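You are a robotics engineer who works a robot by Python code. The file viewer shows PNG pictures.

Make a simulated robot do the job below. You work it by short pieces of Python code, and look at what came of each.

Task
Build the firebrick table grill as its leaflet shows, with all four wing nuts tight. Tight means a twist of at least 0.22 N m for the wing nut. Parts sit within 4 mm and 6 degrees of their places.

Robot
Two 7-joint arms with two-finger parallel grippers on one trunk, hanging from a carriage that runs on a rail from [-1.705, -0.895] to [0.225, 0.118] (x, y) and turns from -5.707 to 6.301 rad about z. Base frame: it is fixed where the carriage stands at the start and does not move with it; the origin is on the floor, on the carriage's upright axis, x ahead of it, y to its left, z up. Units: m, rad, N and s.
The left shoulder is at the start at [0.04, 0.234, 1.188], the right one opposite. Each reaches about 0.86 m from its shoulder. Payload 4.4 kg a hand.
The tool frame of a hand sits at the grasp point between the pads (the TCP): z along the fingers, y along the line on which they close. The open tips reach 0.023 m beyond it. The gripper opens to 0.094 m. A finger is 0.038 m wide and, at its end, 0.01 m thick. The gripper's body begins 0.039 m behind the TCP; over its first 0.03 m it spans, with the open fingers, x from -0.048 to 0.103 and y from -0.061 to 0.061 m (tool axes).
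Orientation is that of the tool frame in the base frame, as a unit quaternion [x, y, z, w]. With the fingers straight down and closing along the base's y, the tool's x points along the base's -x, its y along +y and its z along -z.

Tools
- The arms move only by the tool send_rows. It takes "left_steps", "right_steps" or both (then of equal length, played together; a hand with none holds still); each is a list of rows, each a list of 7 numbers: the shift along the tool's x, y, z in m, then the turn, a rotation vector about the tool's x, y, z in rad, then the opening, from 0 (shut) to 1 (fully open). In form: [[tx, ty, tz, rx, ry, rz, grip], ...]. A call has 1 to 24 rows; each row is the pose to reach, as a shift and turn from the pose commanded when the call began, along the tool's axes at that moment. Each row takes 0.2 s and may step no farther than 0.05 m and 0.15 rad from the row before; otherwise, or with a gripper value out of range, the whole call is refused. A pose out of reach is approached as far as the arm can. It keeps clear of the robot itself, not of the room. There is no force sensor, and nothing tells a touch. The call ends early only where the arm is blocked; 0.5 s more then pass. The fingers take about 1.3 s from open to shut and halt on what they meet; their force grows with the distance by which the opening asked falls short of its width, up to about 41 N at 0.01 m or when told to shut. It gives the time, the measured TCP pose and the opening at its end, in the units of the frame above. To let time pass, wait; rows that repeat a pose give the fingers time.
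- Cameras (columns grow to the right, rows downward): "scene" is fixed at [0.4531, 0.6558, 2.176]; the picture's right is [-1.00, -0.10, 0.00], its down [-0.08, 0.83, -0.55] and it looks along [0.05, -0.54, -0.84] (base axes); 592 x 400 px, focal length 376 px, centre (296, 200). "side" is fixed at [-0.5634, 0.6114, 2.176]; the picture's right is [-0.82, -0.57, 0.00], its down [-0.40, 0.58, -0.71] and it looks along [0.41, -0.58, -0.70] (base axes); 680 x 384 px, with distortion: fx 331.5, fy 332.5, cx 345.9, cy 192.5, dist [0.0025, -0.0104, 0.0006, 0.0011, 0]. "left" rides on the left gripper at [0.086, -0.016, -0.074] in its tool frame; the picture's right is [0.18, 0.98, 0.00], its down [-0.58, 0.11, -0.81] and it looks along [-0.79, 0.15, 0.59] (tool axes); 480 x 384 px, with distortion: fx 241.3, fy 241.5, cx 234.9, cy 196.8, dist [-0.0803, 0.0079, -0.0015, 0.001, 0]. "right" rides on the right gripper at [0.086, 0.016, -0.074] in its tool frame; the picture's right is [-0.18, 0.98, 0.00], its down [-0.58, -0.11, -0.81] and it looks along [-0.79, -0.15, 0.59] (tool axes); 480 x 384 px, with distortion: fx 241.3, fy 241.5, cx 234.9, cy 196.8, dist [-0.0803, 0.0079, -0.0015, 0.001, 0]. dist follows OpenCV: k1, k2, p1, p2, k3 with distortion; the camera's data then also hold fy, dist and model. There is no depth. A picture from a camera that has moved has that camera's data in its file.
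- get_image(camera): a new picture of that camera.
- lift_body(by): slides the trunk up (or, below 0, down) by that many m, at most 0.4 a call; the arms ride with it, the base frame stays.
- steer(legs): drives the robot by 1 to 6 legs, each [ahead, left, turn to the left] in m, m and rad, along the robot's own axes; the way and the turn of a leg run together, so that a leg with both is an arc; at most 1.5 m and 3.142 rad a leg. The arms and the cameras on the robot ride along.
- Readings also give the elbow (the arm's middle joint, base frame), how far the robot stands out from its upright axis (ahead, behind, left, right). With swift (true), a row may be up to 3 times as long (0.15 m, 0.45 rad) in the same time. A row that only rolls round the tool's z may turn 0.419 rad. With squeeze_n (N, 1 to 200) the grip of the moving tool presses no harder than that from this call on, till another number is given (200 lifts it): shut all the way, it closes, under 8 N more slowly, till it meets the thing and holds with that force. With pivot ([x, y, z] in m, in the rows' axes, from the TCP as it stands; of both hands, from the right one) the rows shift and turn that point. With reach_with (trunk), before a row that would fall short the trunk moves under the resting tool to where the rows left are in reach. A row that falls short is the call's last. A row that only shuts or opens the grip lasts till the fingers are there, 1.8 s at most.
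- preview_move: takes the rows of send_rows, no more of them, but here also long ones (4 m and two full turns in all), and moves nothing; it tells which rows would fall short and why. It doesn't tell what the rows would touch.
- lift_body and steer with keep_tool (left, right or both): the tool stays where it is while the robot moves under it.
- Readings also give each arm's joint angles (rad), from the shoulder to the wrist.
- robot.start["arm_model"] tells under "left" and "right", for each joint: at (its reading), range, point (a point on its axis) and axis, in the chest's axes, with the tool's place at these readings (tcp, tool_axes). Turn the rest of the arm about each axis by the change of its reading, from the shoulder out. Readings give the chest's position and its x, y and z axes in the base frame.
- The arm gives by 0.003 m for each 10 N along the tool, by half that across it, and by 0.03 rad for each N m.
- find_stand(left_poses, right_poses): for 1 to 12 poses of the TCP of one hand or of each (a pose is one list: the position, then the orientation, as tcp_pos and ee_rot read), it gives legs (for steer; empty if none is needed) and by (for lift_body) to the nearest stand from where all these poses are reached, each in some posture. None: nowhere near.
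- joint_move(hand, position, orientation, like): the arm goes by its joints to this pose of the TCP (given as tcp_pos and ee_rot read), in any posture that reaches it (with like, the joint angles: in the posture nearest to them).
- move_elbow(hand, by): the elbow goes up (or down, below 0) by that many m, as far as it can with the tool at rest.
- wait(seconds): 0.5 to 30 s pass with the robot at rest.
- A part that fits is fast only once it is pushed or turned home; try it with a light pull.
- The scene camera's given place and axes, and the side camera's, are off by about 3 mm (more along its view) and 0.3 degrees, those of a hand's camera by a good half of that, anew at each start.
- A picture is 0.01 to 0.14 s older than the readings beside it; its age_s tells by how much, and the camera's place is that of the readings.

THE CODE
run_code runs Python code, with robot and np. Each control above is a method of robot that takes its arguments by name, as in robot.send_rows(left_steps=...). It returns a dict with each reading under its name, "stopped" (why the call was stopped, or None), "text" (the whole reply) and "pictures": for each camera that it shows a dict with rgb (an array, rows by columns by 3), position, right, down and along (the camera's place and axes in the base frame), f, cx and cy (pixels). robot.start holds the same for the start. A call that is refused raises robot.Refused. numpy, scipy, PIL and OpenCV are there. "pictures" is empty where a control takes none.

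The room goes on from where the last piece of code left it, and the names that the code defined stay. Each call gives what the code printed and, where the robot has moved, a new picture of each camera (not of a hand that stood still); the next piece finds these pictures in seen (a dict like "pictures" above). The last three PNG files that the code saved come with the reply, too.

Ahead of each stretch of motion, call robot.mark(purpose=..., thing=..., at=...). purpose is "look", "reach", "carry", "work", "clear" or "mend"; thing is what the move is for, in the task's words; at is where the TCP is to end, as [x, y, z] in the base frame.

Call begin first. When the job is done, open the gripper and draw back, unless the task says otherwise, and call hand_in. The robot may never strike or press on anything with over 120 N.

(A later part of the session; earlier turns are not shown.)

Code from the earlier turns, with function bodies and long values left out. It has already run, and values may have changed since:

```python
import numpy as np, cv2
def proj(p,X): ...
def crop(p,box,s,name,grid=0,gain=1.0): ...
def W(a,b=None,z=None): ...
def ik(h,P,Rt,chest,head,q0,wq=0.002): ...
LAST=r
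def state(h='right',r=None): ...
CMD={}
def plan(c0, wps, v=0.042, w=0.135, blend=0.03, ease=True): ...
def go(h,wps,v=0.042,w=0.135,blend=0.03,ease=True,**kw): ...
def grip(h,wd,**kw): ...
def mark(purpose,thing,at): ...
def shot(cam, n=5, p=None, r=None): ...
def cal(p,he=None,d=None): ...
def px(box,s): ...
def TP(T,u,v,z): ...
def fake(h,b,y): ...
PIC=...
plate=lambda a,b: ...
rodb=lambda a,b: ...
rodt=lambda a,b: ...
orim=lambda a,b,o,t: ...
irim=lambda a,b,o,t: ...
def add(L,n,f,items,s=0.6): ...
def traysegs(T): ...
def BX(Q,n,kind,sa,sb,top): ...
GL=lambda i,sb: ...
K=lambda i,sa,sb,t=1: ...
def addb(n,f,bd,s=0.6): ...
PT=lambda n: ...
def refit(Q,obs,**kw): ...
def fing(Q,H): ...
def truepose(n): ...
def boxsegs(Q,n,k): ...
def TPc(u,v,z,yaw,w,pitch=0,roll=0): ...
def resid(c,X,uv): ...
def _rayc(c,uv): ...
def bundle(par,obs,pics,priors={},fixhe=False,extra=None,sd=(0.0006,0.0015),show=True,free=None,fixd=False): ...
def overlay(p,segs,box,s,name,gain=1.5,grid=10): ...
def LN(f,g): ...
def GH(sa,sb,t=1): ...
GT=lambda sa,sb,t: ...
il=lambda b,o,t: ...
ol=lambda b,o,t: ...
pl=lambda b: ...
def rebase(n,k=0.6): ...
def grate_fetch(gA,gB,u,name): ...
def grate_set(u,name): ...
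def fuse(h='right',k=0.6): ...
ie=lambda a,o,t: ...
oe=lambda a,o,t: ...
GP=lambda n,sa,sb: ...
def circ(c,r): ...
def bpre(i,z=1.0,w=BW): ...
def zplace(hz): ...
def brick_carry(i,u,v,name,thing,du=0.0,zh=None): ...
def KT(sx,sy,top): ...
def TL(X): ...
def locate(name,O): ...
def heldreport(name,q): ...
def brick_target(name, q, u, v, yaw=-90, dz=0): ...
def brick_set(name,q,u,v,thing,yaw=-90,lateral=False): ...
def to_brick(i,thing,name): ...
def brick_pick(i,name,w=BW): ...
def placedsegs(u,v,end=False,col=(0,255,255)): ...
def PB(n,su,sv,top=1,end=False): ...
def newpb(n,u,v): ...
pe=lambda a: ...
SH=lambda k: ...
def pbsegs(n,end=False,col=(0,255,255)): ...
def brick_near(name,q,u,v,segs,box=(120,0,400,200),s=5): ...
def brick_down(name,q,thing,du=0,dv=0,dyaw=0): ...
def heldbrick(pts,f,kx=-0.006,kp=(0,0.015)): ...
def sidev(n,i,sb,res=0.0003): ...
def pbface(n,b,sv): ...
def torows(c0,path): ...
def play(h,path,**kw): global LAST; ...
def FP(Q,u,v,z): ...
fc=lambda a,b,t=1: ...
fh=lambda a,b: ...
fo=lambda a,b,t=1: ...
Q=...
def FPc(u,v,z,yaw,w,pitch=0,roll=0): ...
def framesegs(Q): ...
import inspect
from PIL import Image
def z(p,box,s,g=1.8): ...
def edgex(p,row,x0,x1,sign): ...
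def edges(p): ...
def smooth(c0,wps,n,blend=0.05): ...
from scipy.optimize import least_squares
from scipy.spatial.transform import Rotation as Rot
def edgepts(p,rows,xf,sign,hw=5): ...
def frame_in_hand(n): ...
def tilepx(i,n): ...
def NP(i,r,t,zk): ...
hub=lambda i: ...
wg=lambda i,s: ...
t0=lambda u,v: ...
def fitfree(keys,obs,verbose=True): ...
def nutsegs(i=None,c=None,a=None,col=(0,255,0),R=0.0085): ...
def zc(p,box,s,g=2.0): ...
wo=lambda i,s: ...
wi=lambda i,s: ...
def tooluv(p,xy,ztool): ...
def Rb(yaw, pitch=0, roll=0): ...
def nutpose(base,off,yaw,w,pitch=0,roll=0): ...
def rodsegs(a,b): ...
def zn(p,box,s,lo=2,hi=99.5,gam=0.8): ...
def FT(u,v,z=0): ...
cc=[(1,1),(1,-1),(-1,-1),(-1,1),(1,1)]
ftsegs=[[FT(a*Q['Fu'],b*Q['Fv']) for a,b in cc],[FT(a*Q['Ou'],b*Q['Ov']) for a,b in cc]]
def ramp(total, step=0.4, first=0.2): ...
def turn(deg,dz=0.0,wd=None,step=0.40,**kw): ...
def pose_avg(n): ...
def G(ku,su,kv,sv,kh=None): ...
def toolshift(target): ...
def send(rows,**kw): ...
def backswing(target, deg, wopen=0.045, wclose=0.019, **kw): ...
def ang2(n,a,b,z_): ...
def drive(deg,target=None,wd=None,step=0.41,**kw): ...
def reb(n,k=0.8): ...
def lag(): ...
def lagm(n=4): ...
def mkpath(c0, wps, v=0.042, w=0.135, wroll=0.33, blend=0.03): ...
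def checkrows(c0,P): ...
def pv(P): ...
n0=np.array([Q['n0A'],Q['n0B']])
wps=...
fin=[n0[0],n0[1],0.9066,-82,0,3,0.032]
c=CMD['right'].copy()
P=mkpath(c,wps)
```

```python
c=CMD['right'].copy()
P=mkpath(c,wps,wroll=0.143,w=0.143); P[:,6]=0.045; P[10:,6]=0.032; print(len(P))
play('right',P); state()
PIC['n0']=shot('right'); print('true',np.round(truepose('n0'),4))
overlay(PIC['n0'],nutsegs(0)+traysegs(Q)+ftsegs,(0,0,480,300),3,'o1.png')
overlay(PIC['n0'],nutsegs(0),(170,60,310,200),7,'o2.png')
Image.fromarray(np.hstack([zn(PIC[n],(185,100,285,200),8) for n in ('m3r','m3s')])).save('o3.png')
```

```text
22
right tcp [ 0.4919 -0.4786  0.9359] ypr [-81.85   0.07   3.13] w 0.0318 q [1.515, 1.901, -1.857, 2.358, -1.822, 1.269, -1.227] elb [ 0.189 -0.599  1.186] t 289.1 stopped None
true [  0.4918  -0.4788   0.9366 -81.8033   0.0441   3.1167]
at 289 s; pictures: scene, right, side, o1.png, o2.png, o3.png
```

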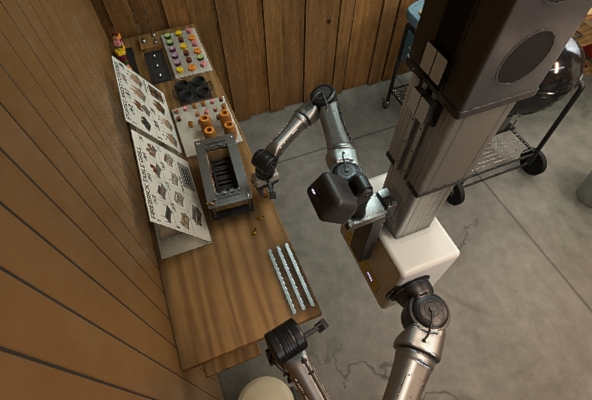

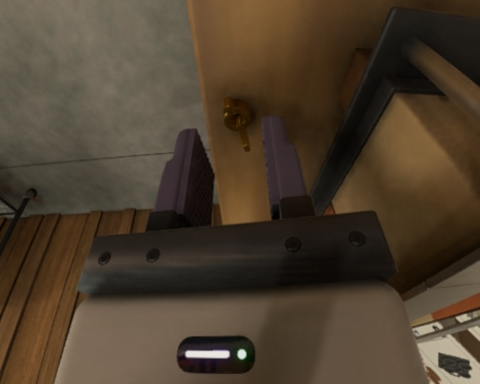

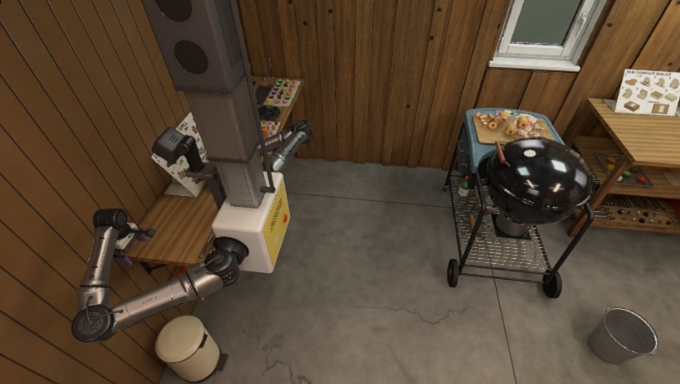

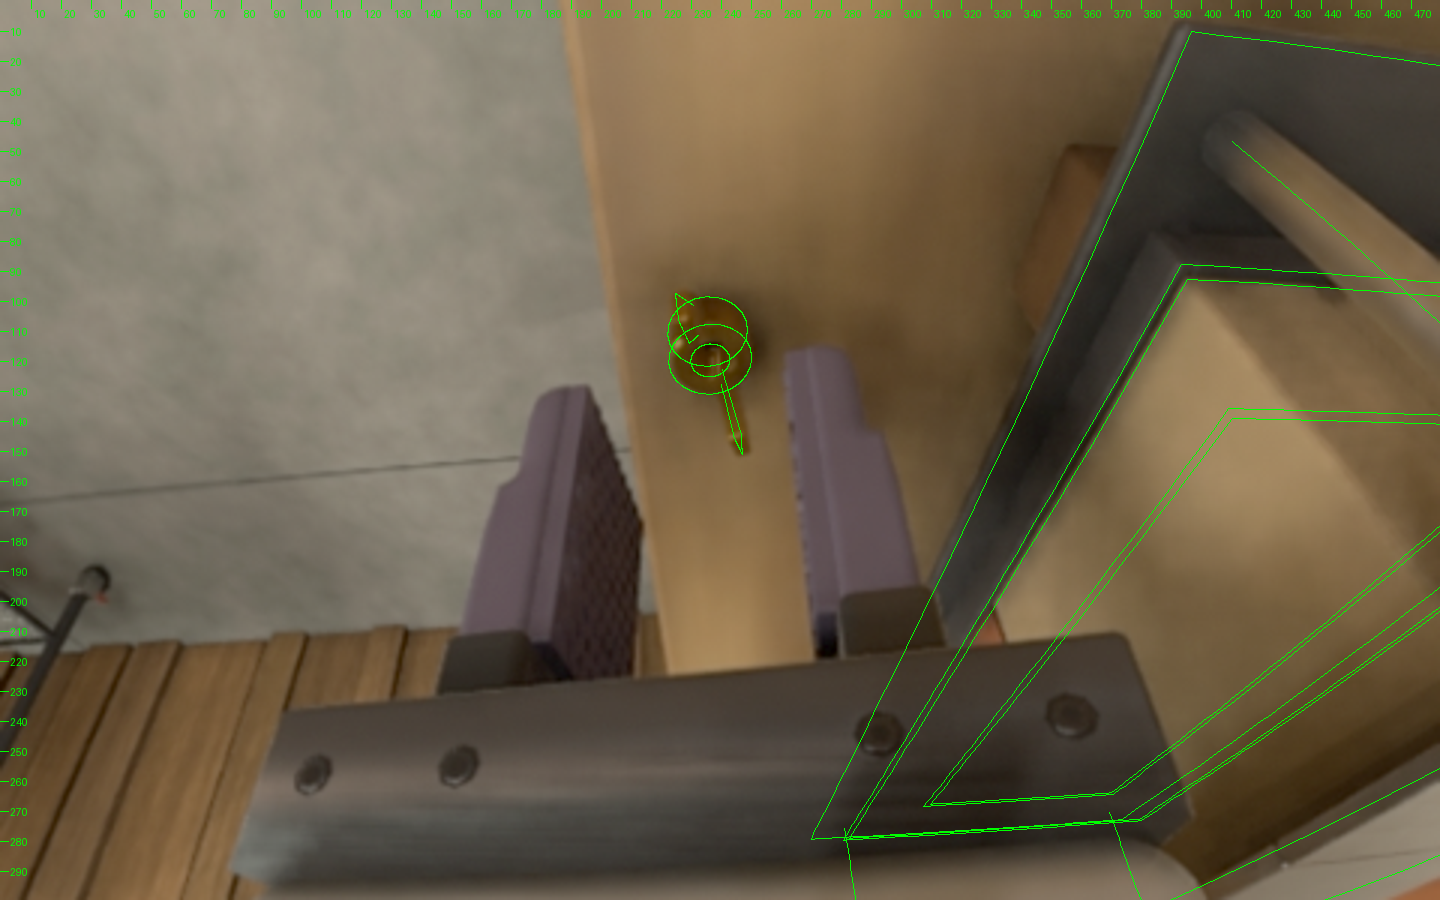

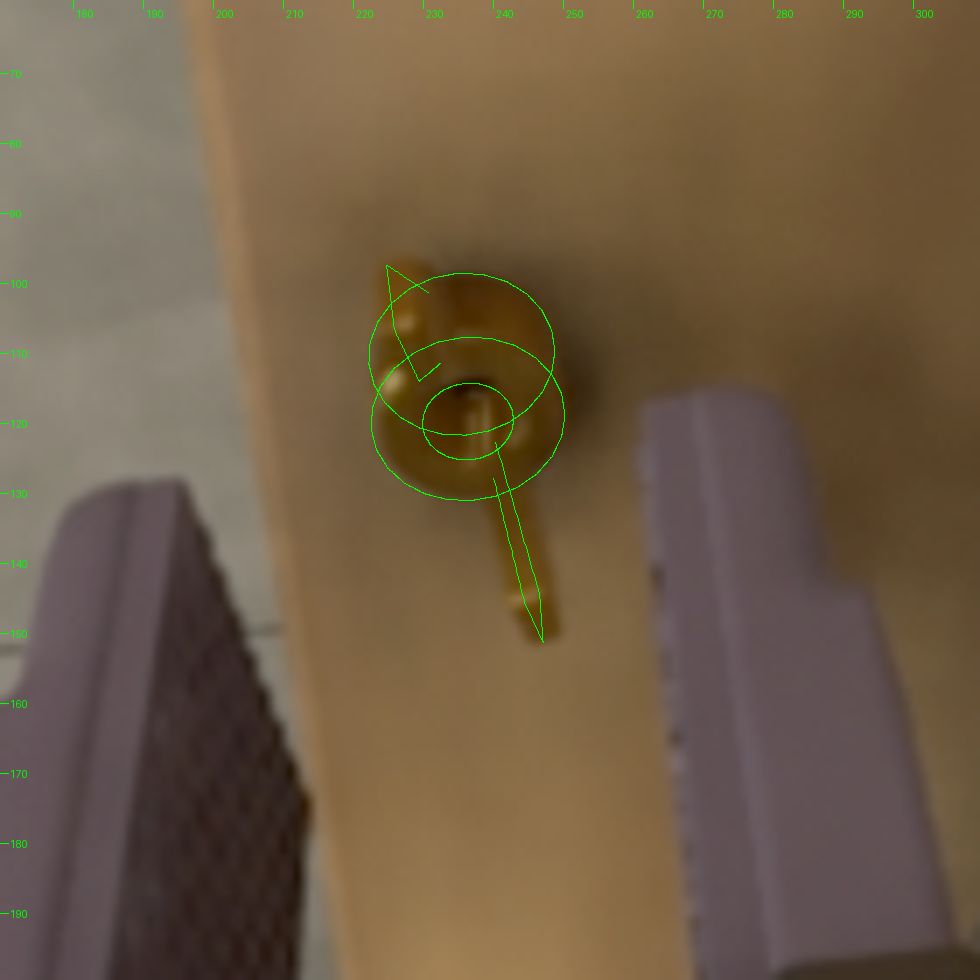

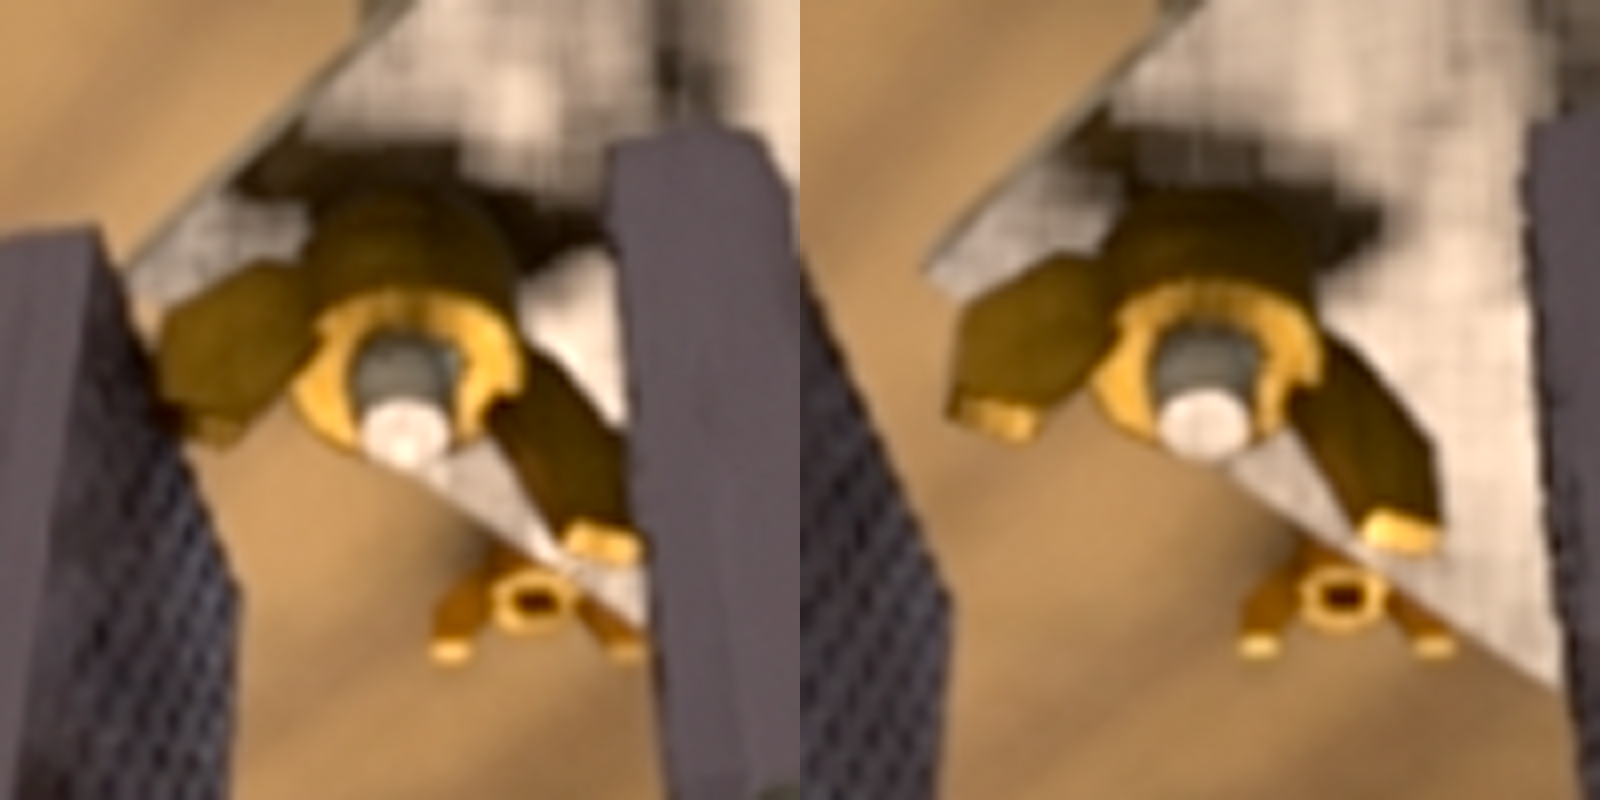

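```python
reb('n0',0.75)
t=nutpose([Q['n0A']+0.0003,Q['n0B'],Q['zt']+0.007],[0,0,0.0222],-81,0.032,0,3); print(np.round(t,4))
go('right',[t],v=0.015)
grip('right',0.0,squeeze_n=22)
PIC['n0g']=shot('right'); print('true',np.round(truepose('n0g'),4))
Image.fromarray(np.hstack([zn(PIC[n],(205,110,265,200),11) for n in ('n3g','n0g')])).save('o1.png')
```

```text
[  0.4945  -0.4774   0.908  -81.       0.       3.       0.032 ]
right tcp [ 0.4939 -0.4783  0.9087] ypr [-81.08  -0.01   3.08] w 0.0318 q [1.473, 1.857, -1.922, 2.325, -1.887, 1.182, -1.208] elb [ 0.205 -0.603  1.183] t 290.0 stopped None
right tcp [ 0.494  -0.4781  0.9088] ypr [-81.08  -0.01   3.08] w 0.0158 q [1.473, 1.857, -1.922, 2.325, -1.887, 1.183, -1.208] elb [ 0.205 -0.603  1.183] t 291.4 stopped None
true [  0.4943  -0.4769   0.9086 -81.0529   0.0207   3.0424]
at 291 s; pictures: scene, right, side, o1.png
```

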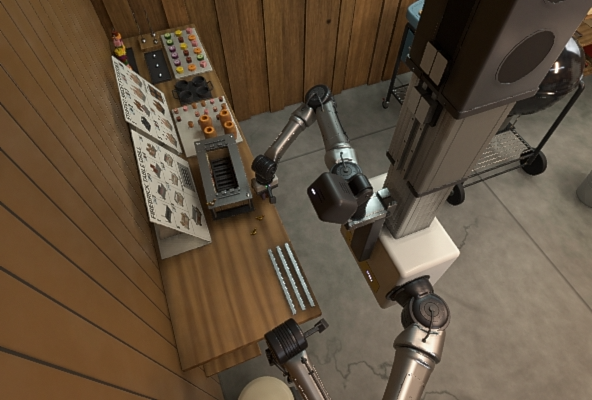

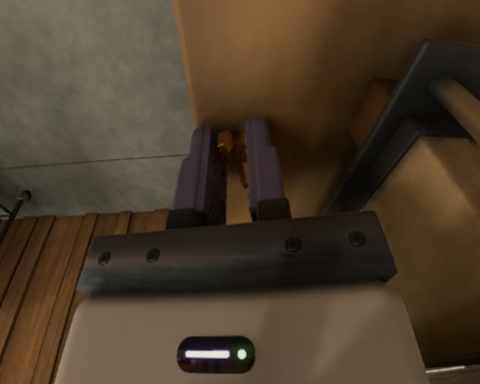

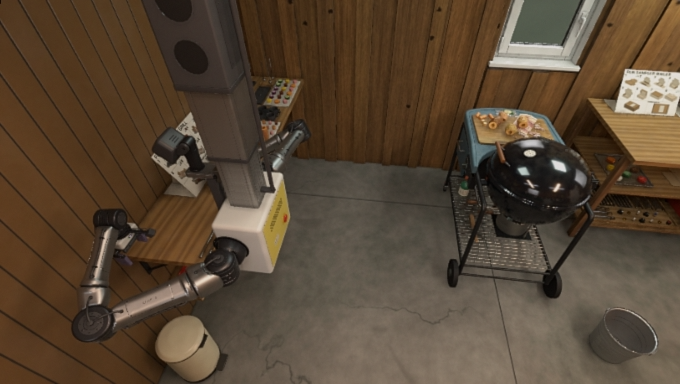

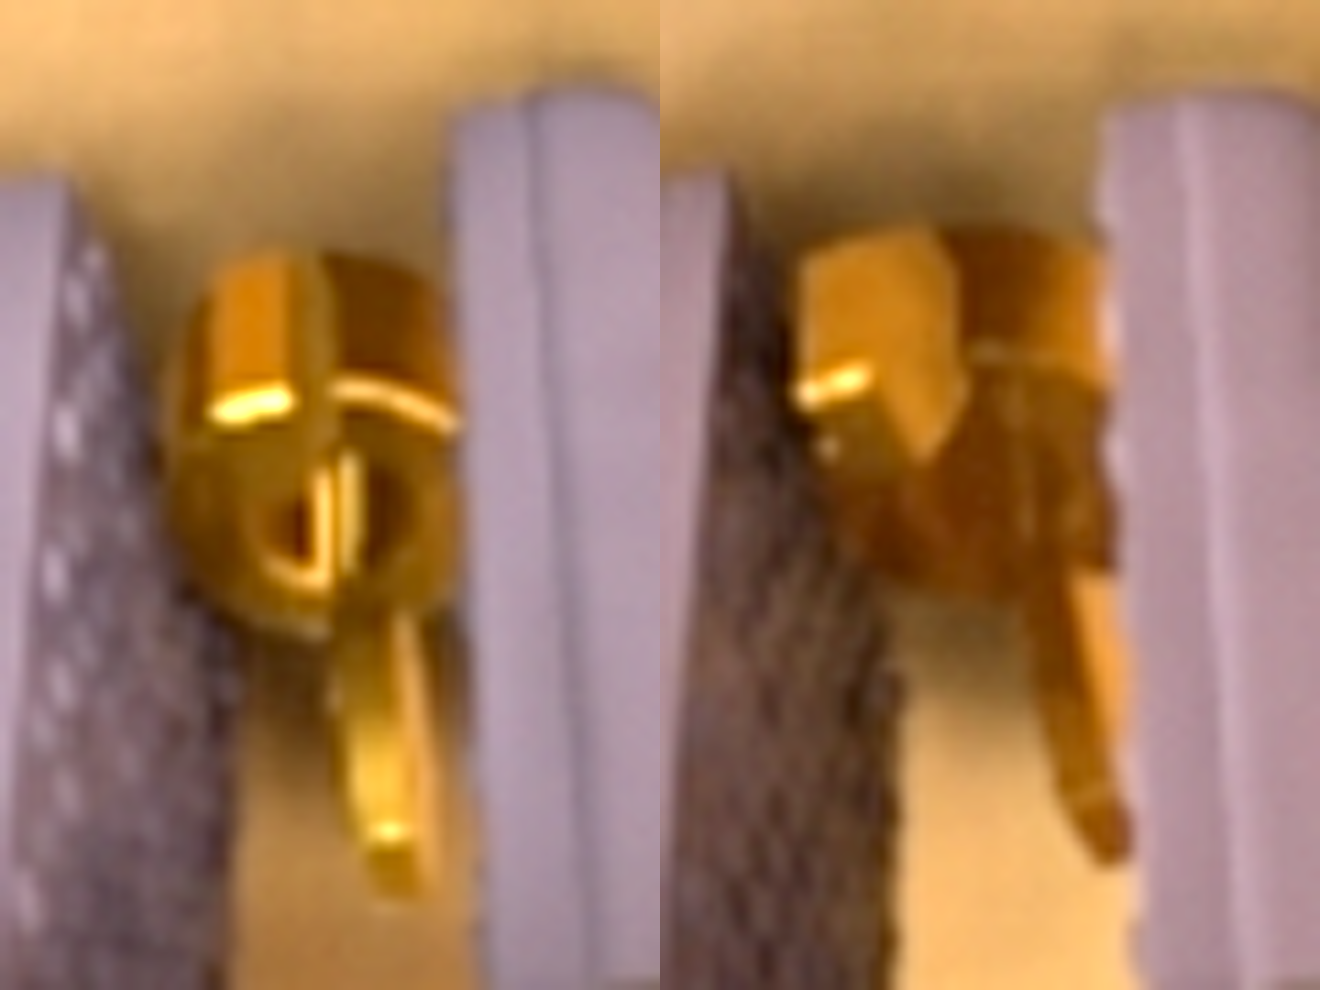

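```python
OFF=np.array([-0.0003,0,0.0298])
rod=rodt(-1,-1)(Q)+[0.0004,0.0003,0]; print(rod)
reb('n0g',0.6); c=CMD['right'].copy()
hov=nutpose(rod+[0,0,0.007],OFF,-36,0)
wps=[[c[0]-0.004,c[1],0.96,c[3],0,3,0],[0.492,-0.52,1.055,-72,0,0,0],[hov[0]-0.008,hov[1]+0.02,1.068,-38,0,0,0],hov]
P=mkpath(c,wps,wroll=0.143,w=0.143,blend=0.025); print(len(P),pv(P))
mark('carry','wing nut',[rod[0],rod[1],1.031])
play('right',P); state()
PIC['m0']=shot('right'); print('true',np.round(truepose('m0'),4),np.round(hov,4)); print([l for l in LAST['text'].split('\n') if 'allow' in l])
def rodsegs2(t): return [(circ(t,0.003),(255,0,0)),(circ(t-[0,0,0.002],0.004),(255,0,0)),(circ(np.array([t[0],t[1],Q['Gz']]),0.0052),(0,255,255)),(circ(np.array([t[0],t[1],Q['Gz']]),0.004),(0,255,0))]
overlay(PIC['m0'],rodsegs2(rod),(205,90,265,170),12,'o2.png',grid=10)
Image.fromarray(np.hstack([zn(PIC[n],(205,100,265,200),10) for n in ('m3','m0')])).save('o1.png')
```

```text
[ 0.549  -0.731   1.0106]
11 every row is in reach
right tcp [ 0.5502 -0.7286  1.047 ] ypr [-35.84   0.01  -0.11] w 0.0158 q [1.587, 1.752, -1.525, 1.473, -1.583, 1.632, -2.8] elb [ 0.25  -0.608  1.19 ] t 294.0 stopped None
true [  0.5502  -0.7286   1.0467 -35.753    0.0316  -0.1645] [  0.5487  -0.7308   1.0474 -36.       0.       0.       0.    ]
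["right joints allow a turn about the tool's z of: [5.76, -0.175]"]
at 294 s; pictures: scene, right, side, o2.png, o1.png
```

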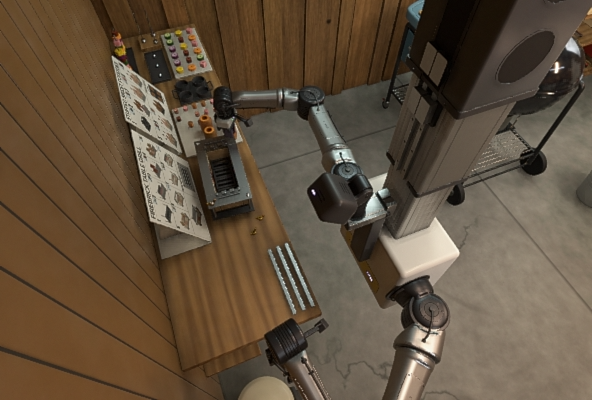

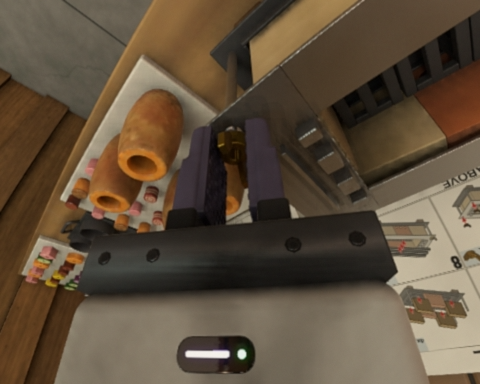

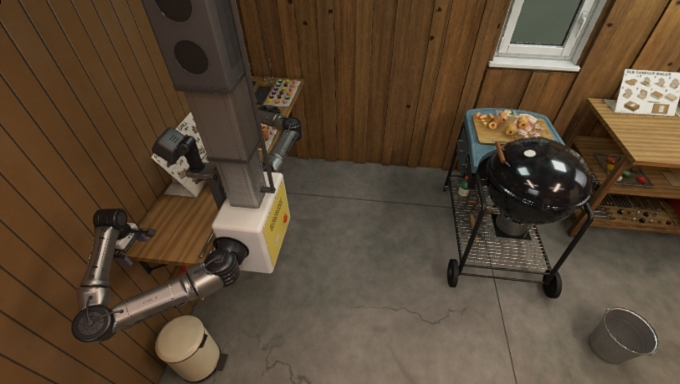

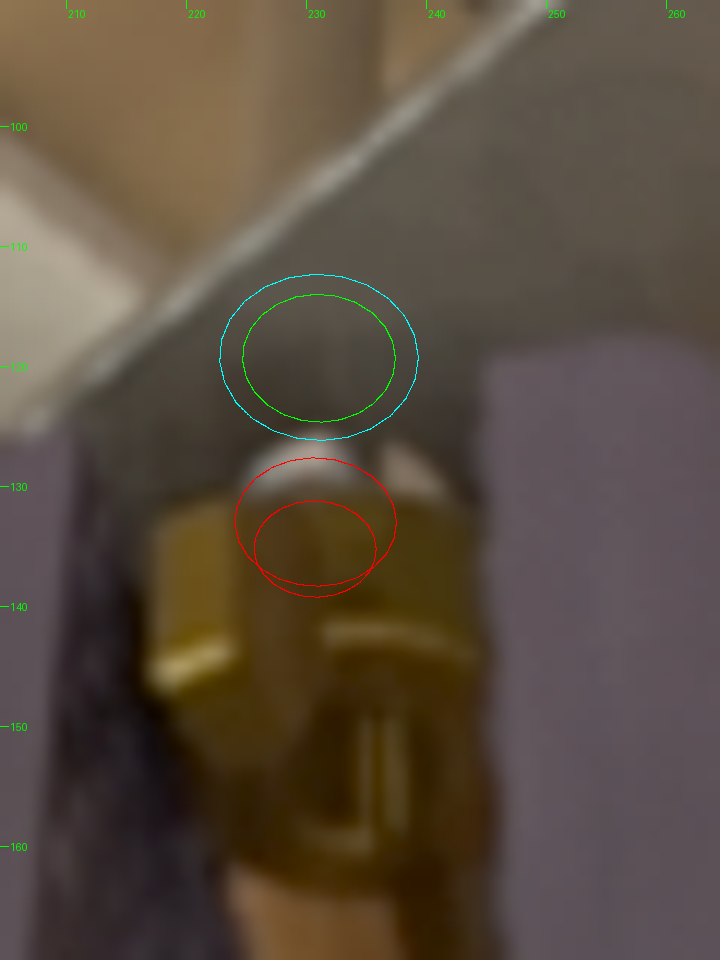

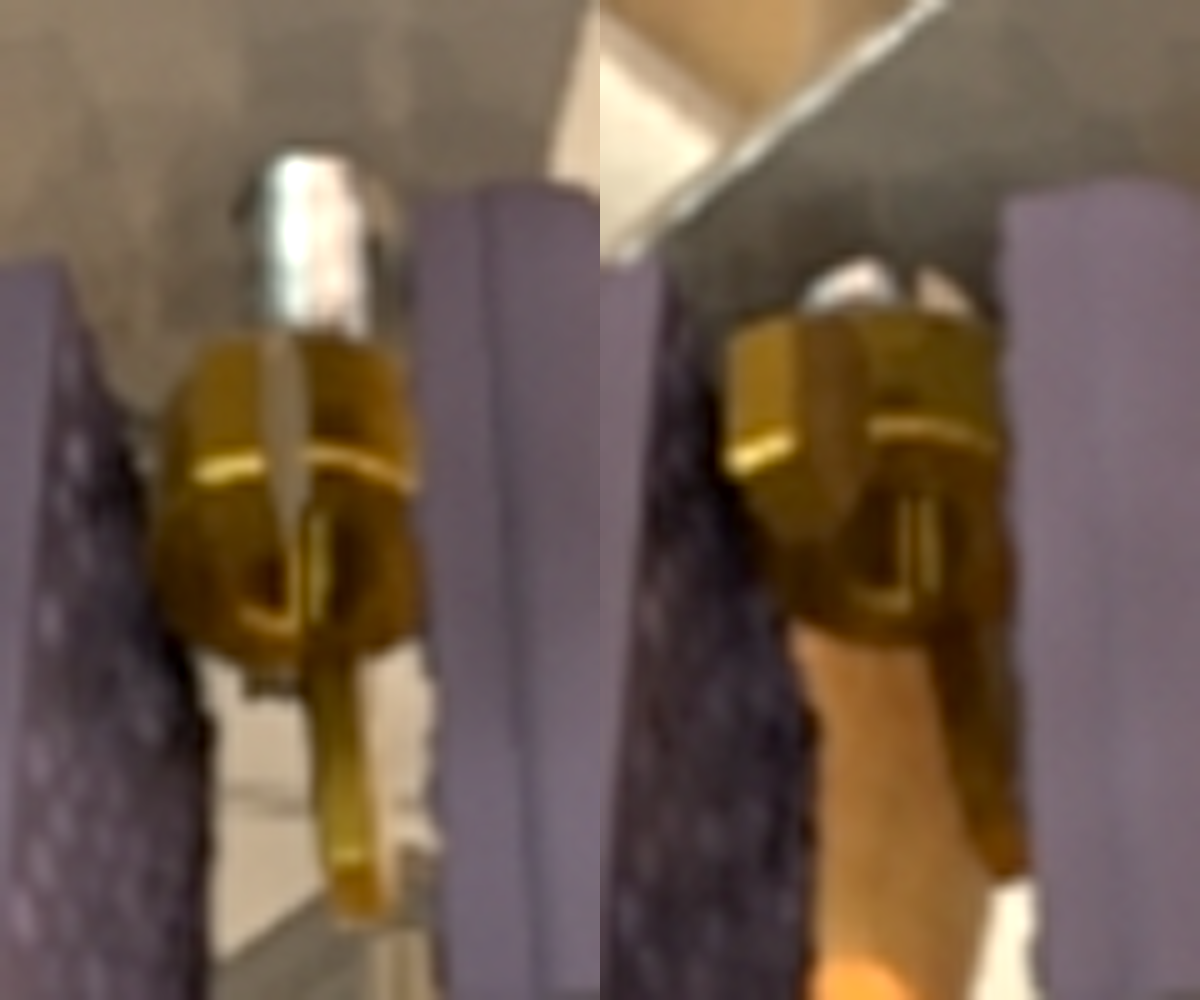

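```python
def gsegs(col=(0,255,0)):
    S=[[G('Fu',a,'Fv',b)(Q) for a,b in cc],[G('Ou',a,'Ov',b)(Q) for a,b in cc]]
    for a in (1,-1):
        for b in (1,-1):
            for k0,k1 in (('tv0','tv1'),('tv2','tv3')):
                S.append([G('tu0',a,k0,b,'th')(Q),G('tu1',a,k0,b,'th')(Q),G('tu1',a,k1,b,'th')(Q),G('tu0',a,k1,b,'th')(Q),G('tu0',a,k0,b,'th')(Q)])
    return [(s,col) for s in S]
bs=sum([pbsegs(n) for n in ('RB','RF','YB1','YB2','YF1','YF2')],[])
overlay(PIC['m0'],gsegs()+bs+[(s,(255,255,0)) for s in traysegs(Q)[:1]],(180,0,480,230),5,'o1.png',gain=1.8)
crop(PIC['m0'],(180,0,480,230),5,'o2.png',gain=1.8)
sc=shot('scene'); crop(sc,(180,110,280,230),9,'o3.png',gain=1.6)
```

```text
at 294 s; pictures: o1.png, o2.png, o3.png
```

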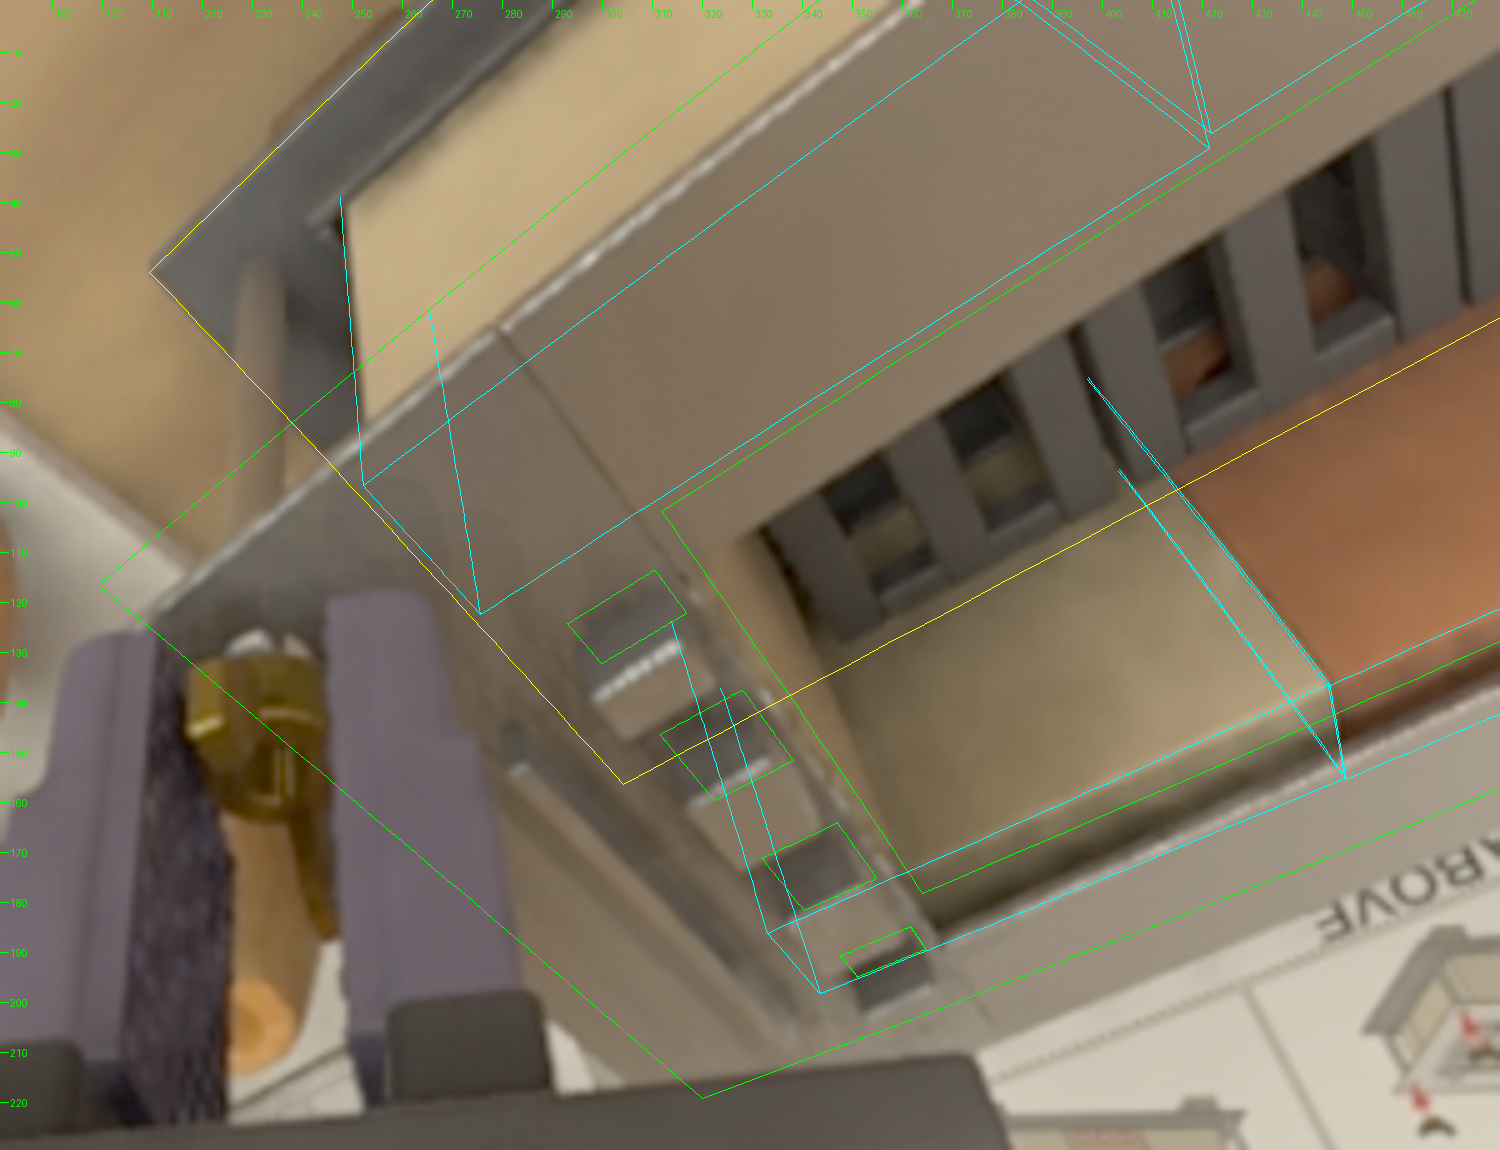

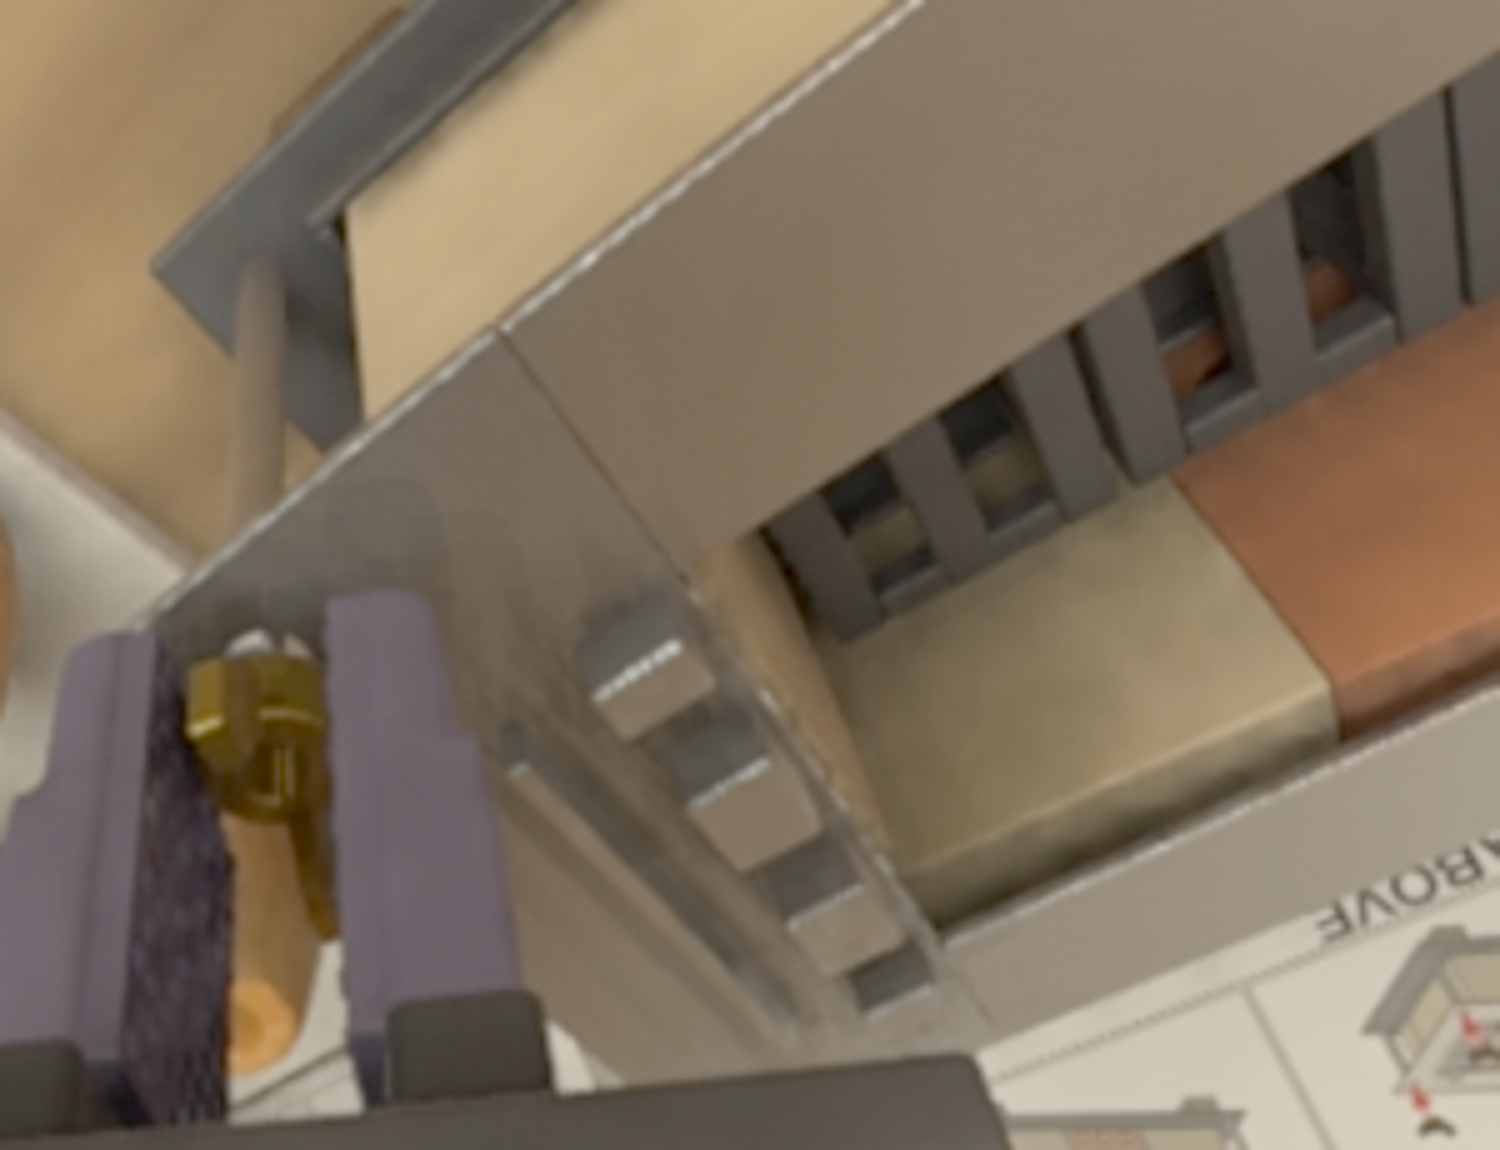

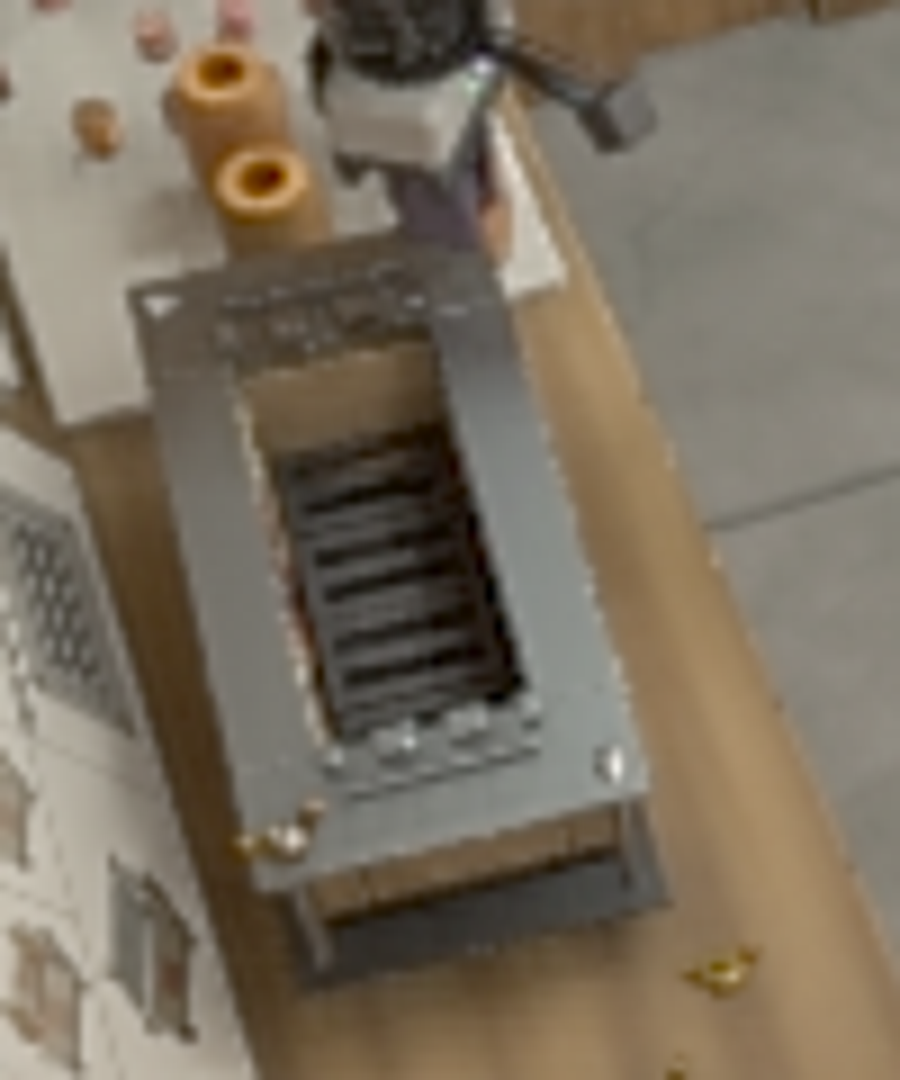

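```python
Q.update(Hu0=Q['Gu'],Hv0=Q['Gv'],Hz=1.0,Hp=0.04,Hq=0.0,Hr=0.0)
def H(ku,su,kv,sv,kh=None):
    def f(Q):
        u=su*(Q[ku] if isinstance(ku,str) else ku); v=sv*(Q[kv] if isinstance(kv,str) else kv); h=Q[kh] if kh else 0
        p=Rot.from_rotvec([Q['Hq'],Q['Hp'],Q['Hr']]).apply([u,v,h])
        return TP(Q,Q['Hu0']+p[0],Q['Hv0']+p[1],Q['Hz']+p[2])
    return f
OH=[]
add(OH,'m0',px((180,0),5),[(H('Ou',-1,'Fv',-1),(503,332)),(H('Ou',-1,'Ov',-1),(688,578)),(H('Ou',-1,'Ov',1),(940,945)),(H('Ou',-1,'Fv',1),(992,1025)),
 (H('tu1',-1,'tv3',-1,'th'),(595,698)),(H('tu0',-1,'tv3',-1,'th'),(680,645)),(H('tu1',-1,'tv2',-1,'th'),(632,740)),(H('tu0',-1,'tv2',-1,'th'),(715,685)),
 (H('tu1',-1,'tv1',-1,'th'),(692,805)),(H('tu0',-1,'tv1',-1,'th'),(768,762)),(H('tu1',-1,'tv0',-1,'th'),(745,872)),(H('tu0',-1,'tv0',-1,'th'),(822,828)),
 (H('tu1',-1,'tv0',1,'th'),(788,922)),(H('tu0',-1,'tv0',1,'th'),(860,888)),(H('tu1',-1,'tv2',1,'th'),(865,1015)),(H('tu0',-1,'tv2',1,'th'),(932,988))],0.7)
c0_=cal(PIC['m0']); f=px((180,0),5)
LNS=[((1,-1),(-1,-1),'Fu','Fv',[(918,5),(700,182),(300,488)]),((1,-1),(-1,-1),'Ou','Ov',[(1495,58),(1100,305),(800,497)]),((1,1),(-1,1),'Ou','Ov',[(1495,692),(1200,830)]),((1,1),(-1,1),'Fu','Fv',[(1495,835),(1200,950)])]
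keys=['Hu0','Hv0','Hz','Hp','Hq','Hr']
def resH(x):
    q=dict(Q); q.update(zip(keys,x)); r=[((proj(c0_,W(fn(q)))-xy)/s) for n,fn,xy,s in OH]
    for a,b,ku,kv,pts in LNS:
        A=H(ku,a[0],kv,a[1])(q);B=H(ku,b[0],kv,b[1])(q); L=np.array([proj(c0_,W(B+(A-B)*t)) for t in np.linspace(0,0.55,60)])
        for p_ in pts:
            xy=f(*p_); i=min(np.argmin(np.linalg.norm(L-xy,axis=1)),58); d=L[i+1]-L[i]; d/=np.linalg.norm(d); e=xy-L[i]; r.append([(d[0]*e[1]-d[1]*e[0])/0.7])
    return np.concatenate(r)
s=least_squares(resH,[Q[k] for k in keys],x_scale=1e-3); Q.update(zip(keys,s.x)); print(np.round(s.x,4),np.sqrt(np.mean(s.fun**2)),np.round(np.sqrt(np.diag(np.linalg.inv(s.jac.T@s.jac))),4))
for a in (1,-1):
    for b in (1,-1): X=H('Hu',a,'Hv',b)(Q); print(a,b,np.round(TL(X)[:2],4),'over flat',round(X[2]-Q['Gz'],4))
```

```text
[ 0.0009  0.002   1.0013  0.0511 -0.0225  0.0034] 1.2024616094299976 [0.0002 0.0005 0.0007 0.0047 0.0046 0.0026]
1 1 [0.1514 0.0704] over flat -0.0033
1 -1 [ 0.1519 -0.0655] over flat -0.0003
-1 1 [-0.1501  0.0695] over flat 0.0121
-1 -1 [-0.1496 -0.0664] over flat 0.0152
at 294 s; pictures: none, as the robot has not moved
```

```python
rod=rodt(1,-1)(Q)+[0.0004,0.0003,0]; print(rod)
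reb('m0',0.7); c=CMD['right'].copy()
hov=nutpose(rod+[0,0,0.007],OFF,14,0)
wps=[[c[0],c[1]+0.01,1.068,c[3],0,0,0],[hov[0]-0.002,hov[1]-0.02,1.066,12,0,0,0],hov]
P=mkpath(c,wps,wroll=0.143,w=0.143,blend=0.02); print(len(P),pv(P))
mark('mend','wing nut',[rod[0],rod[1],1.031])
play('right',P); state()
PIC['m1']=shot('right'); print('true',np.round(truepose('m1'),4),np.round(hov,4)); print([l for l in LAST['text'].split('\n') if 'allow' in l])
overlay(PIC['m1'],rodsegs2(rod),(205,90,265,170),12,'o2.png',grid=10)
overlay(PIC['m1'],gsegs()+[(s,(255,255,0)) for s in traysegs(Q)],(0,0,380,230),4,'o1.png',gain=1.8)
```

```text
[ 0.574  -0.4308  1.0106]
9 every row is in reach
right tcp [ 0.5712 -0.4308  1.0453] ypr [14.25 -0.08 -0.21] w 0.0158 q [1.503, 1.614, -1.429, 2.293, -1.525, 1.627, -2.71] elb [ 0.299 -0.61   1.188] t 296.4 stopped None
true [ 0.5713 -0.4307  1.0455 14.2231 -0.0025 -0.2706] [ 0.5737 -0.4308  1.0474 14.      0.      0.      0.    ]
["right joints allow a turn about the tool's z of: [5.585, -0.175]"]
at 296 s; pictures: scene, right, side, o2.png, o1.png
```

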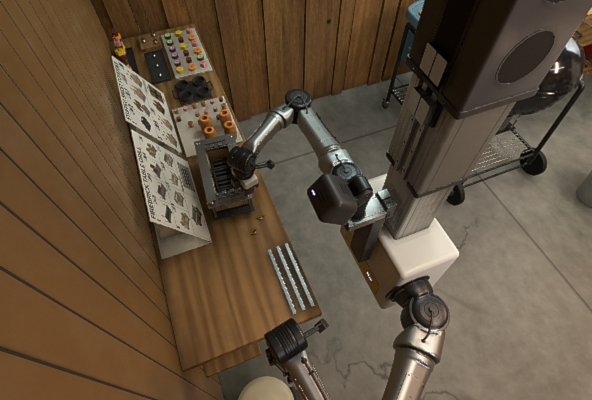

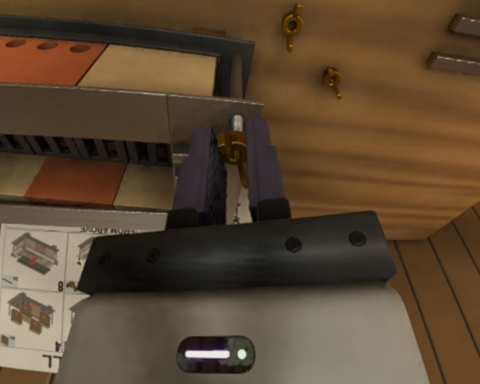

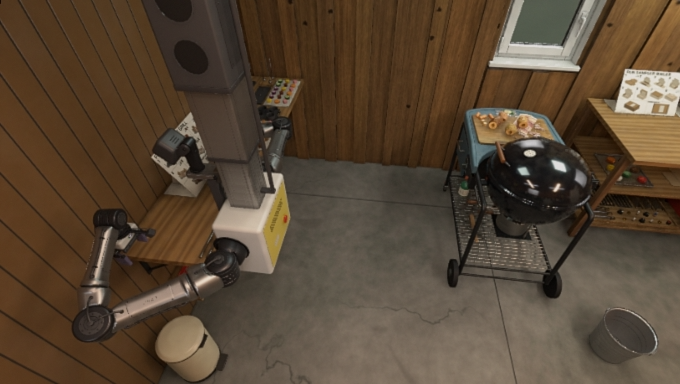

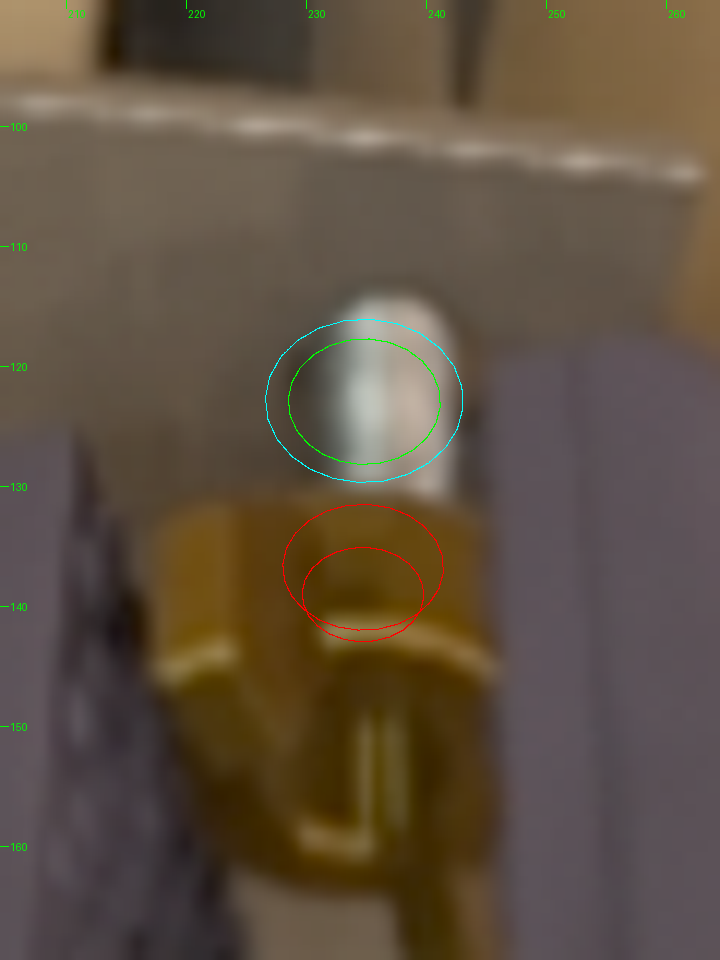

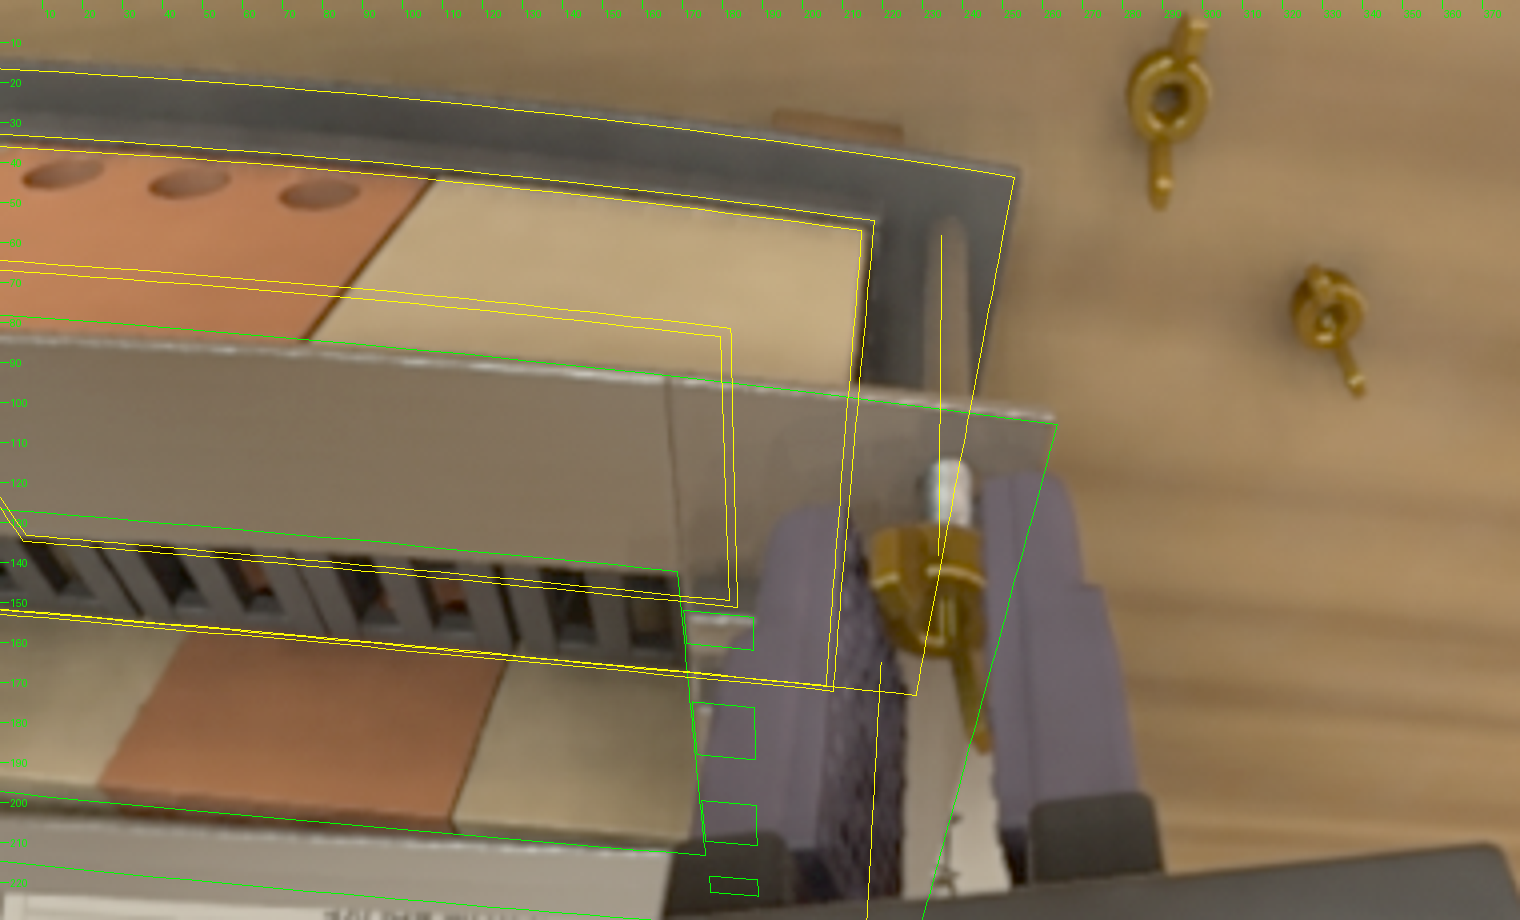

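```python
rodm=np.array([0.5731,-0.4300,1.0107])
reb('m1',0.9)
t1=nutpose(rodm+[0,0,0.003],OFF,23.5,0); t2=nutpose(rodm+[0,0,-0.0100],OFF,23.5,0)
mark('carry','wing nut',t2[:3])
play('right',[np.array(t1)*0.5+CMD['right']*0.5,t1,np.array(t1)*0.7+0.3*np.array(t2),np.array(t1)*0.35+0.65*np.array(t2),np.array(t1)*0.1+0.9*np.array(t2),t2]); state()
PIC['m1a']=shot('right'); print('true',np.round(truepose('m1a'),4),np.round(t2,4))
Image.fromarray(np.hstack([zn(PIC[n],(205,100,265,200),10) for n in ('m3c','m1','m1a')])).save('o1.png')
```

```text
right tcp [ 0.5748 -0.4315  1.0377] ypr [23.49  0.31 -0.15] w 0.0152 q [1.475, 1.611, -1.435, 2.286, -1.545, 1.595, -2.876] elb [ 0.301 -0.61   1.191] t 298.2 stopped None
true [ 0.575  -0.4314  1.0374 23.5304  0.3151 -0.1662] [ 0.5728 -0.4301  1.0305 23.5     0.      0.      0.    ]
at 298 s; pictures: scene, right, side, o1.png
```

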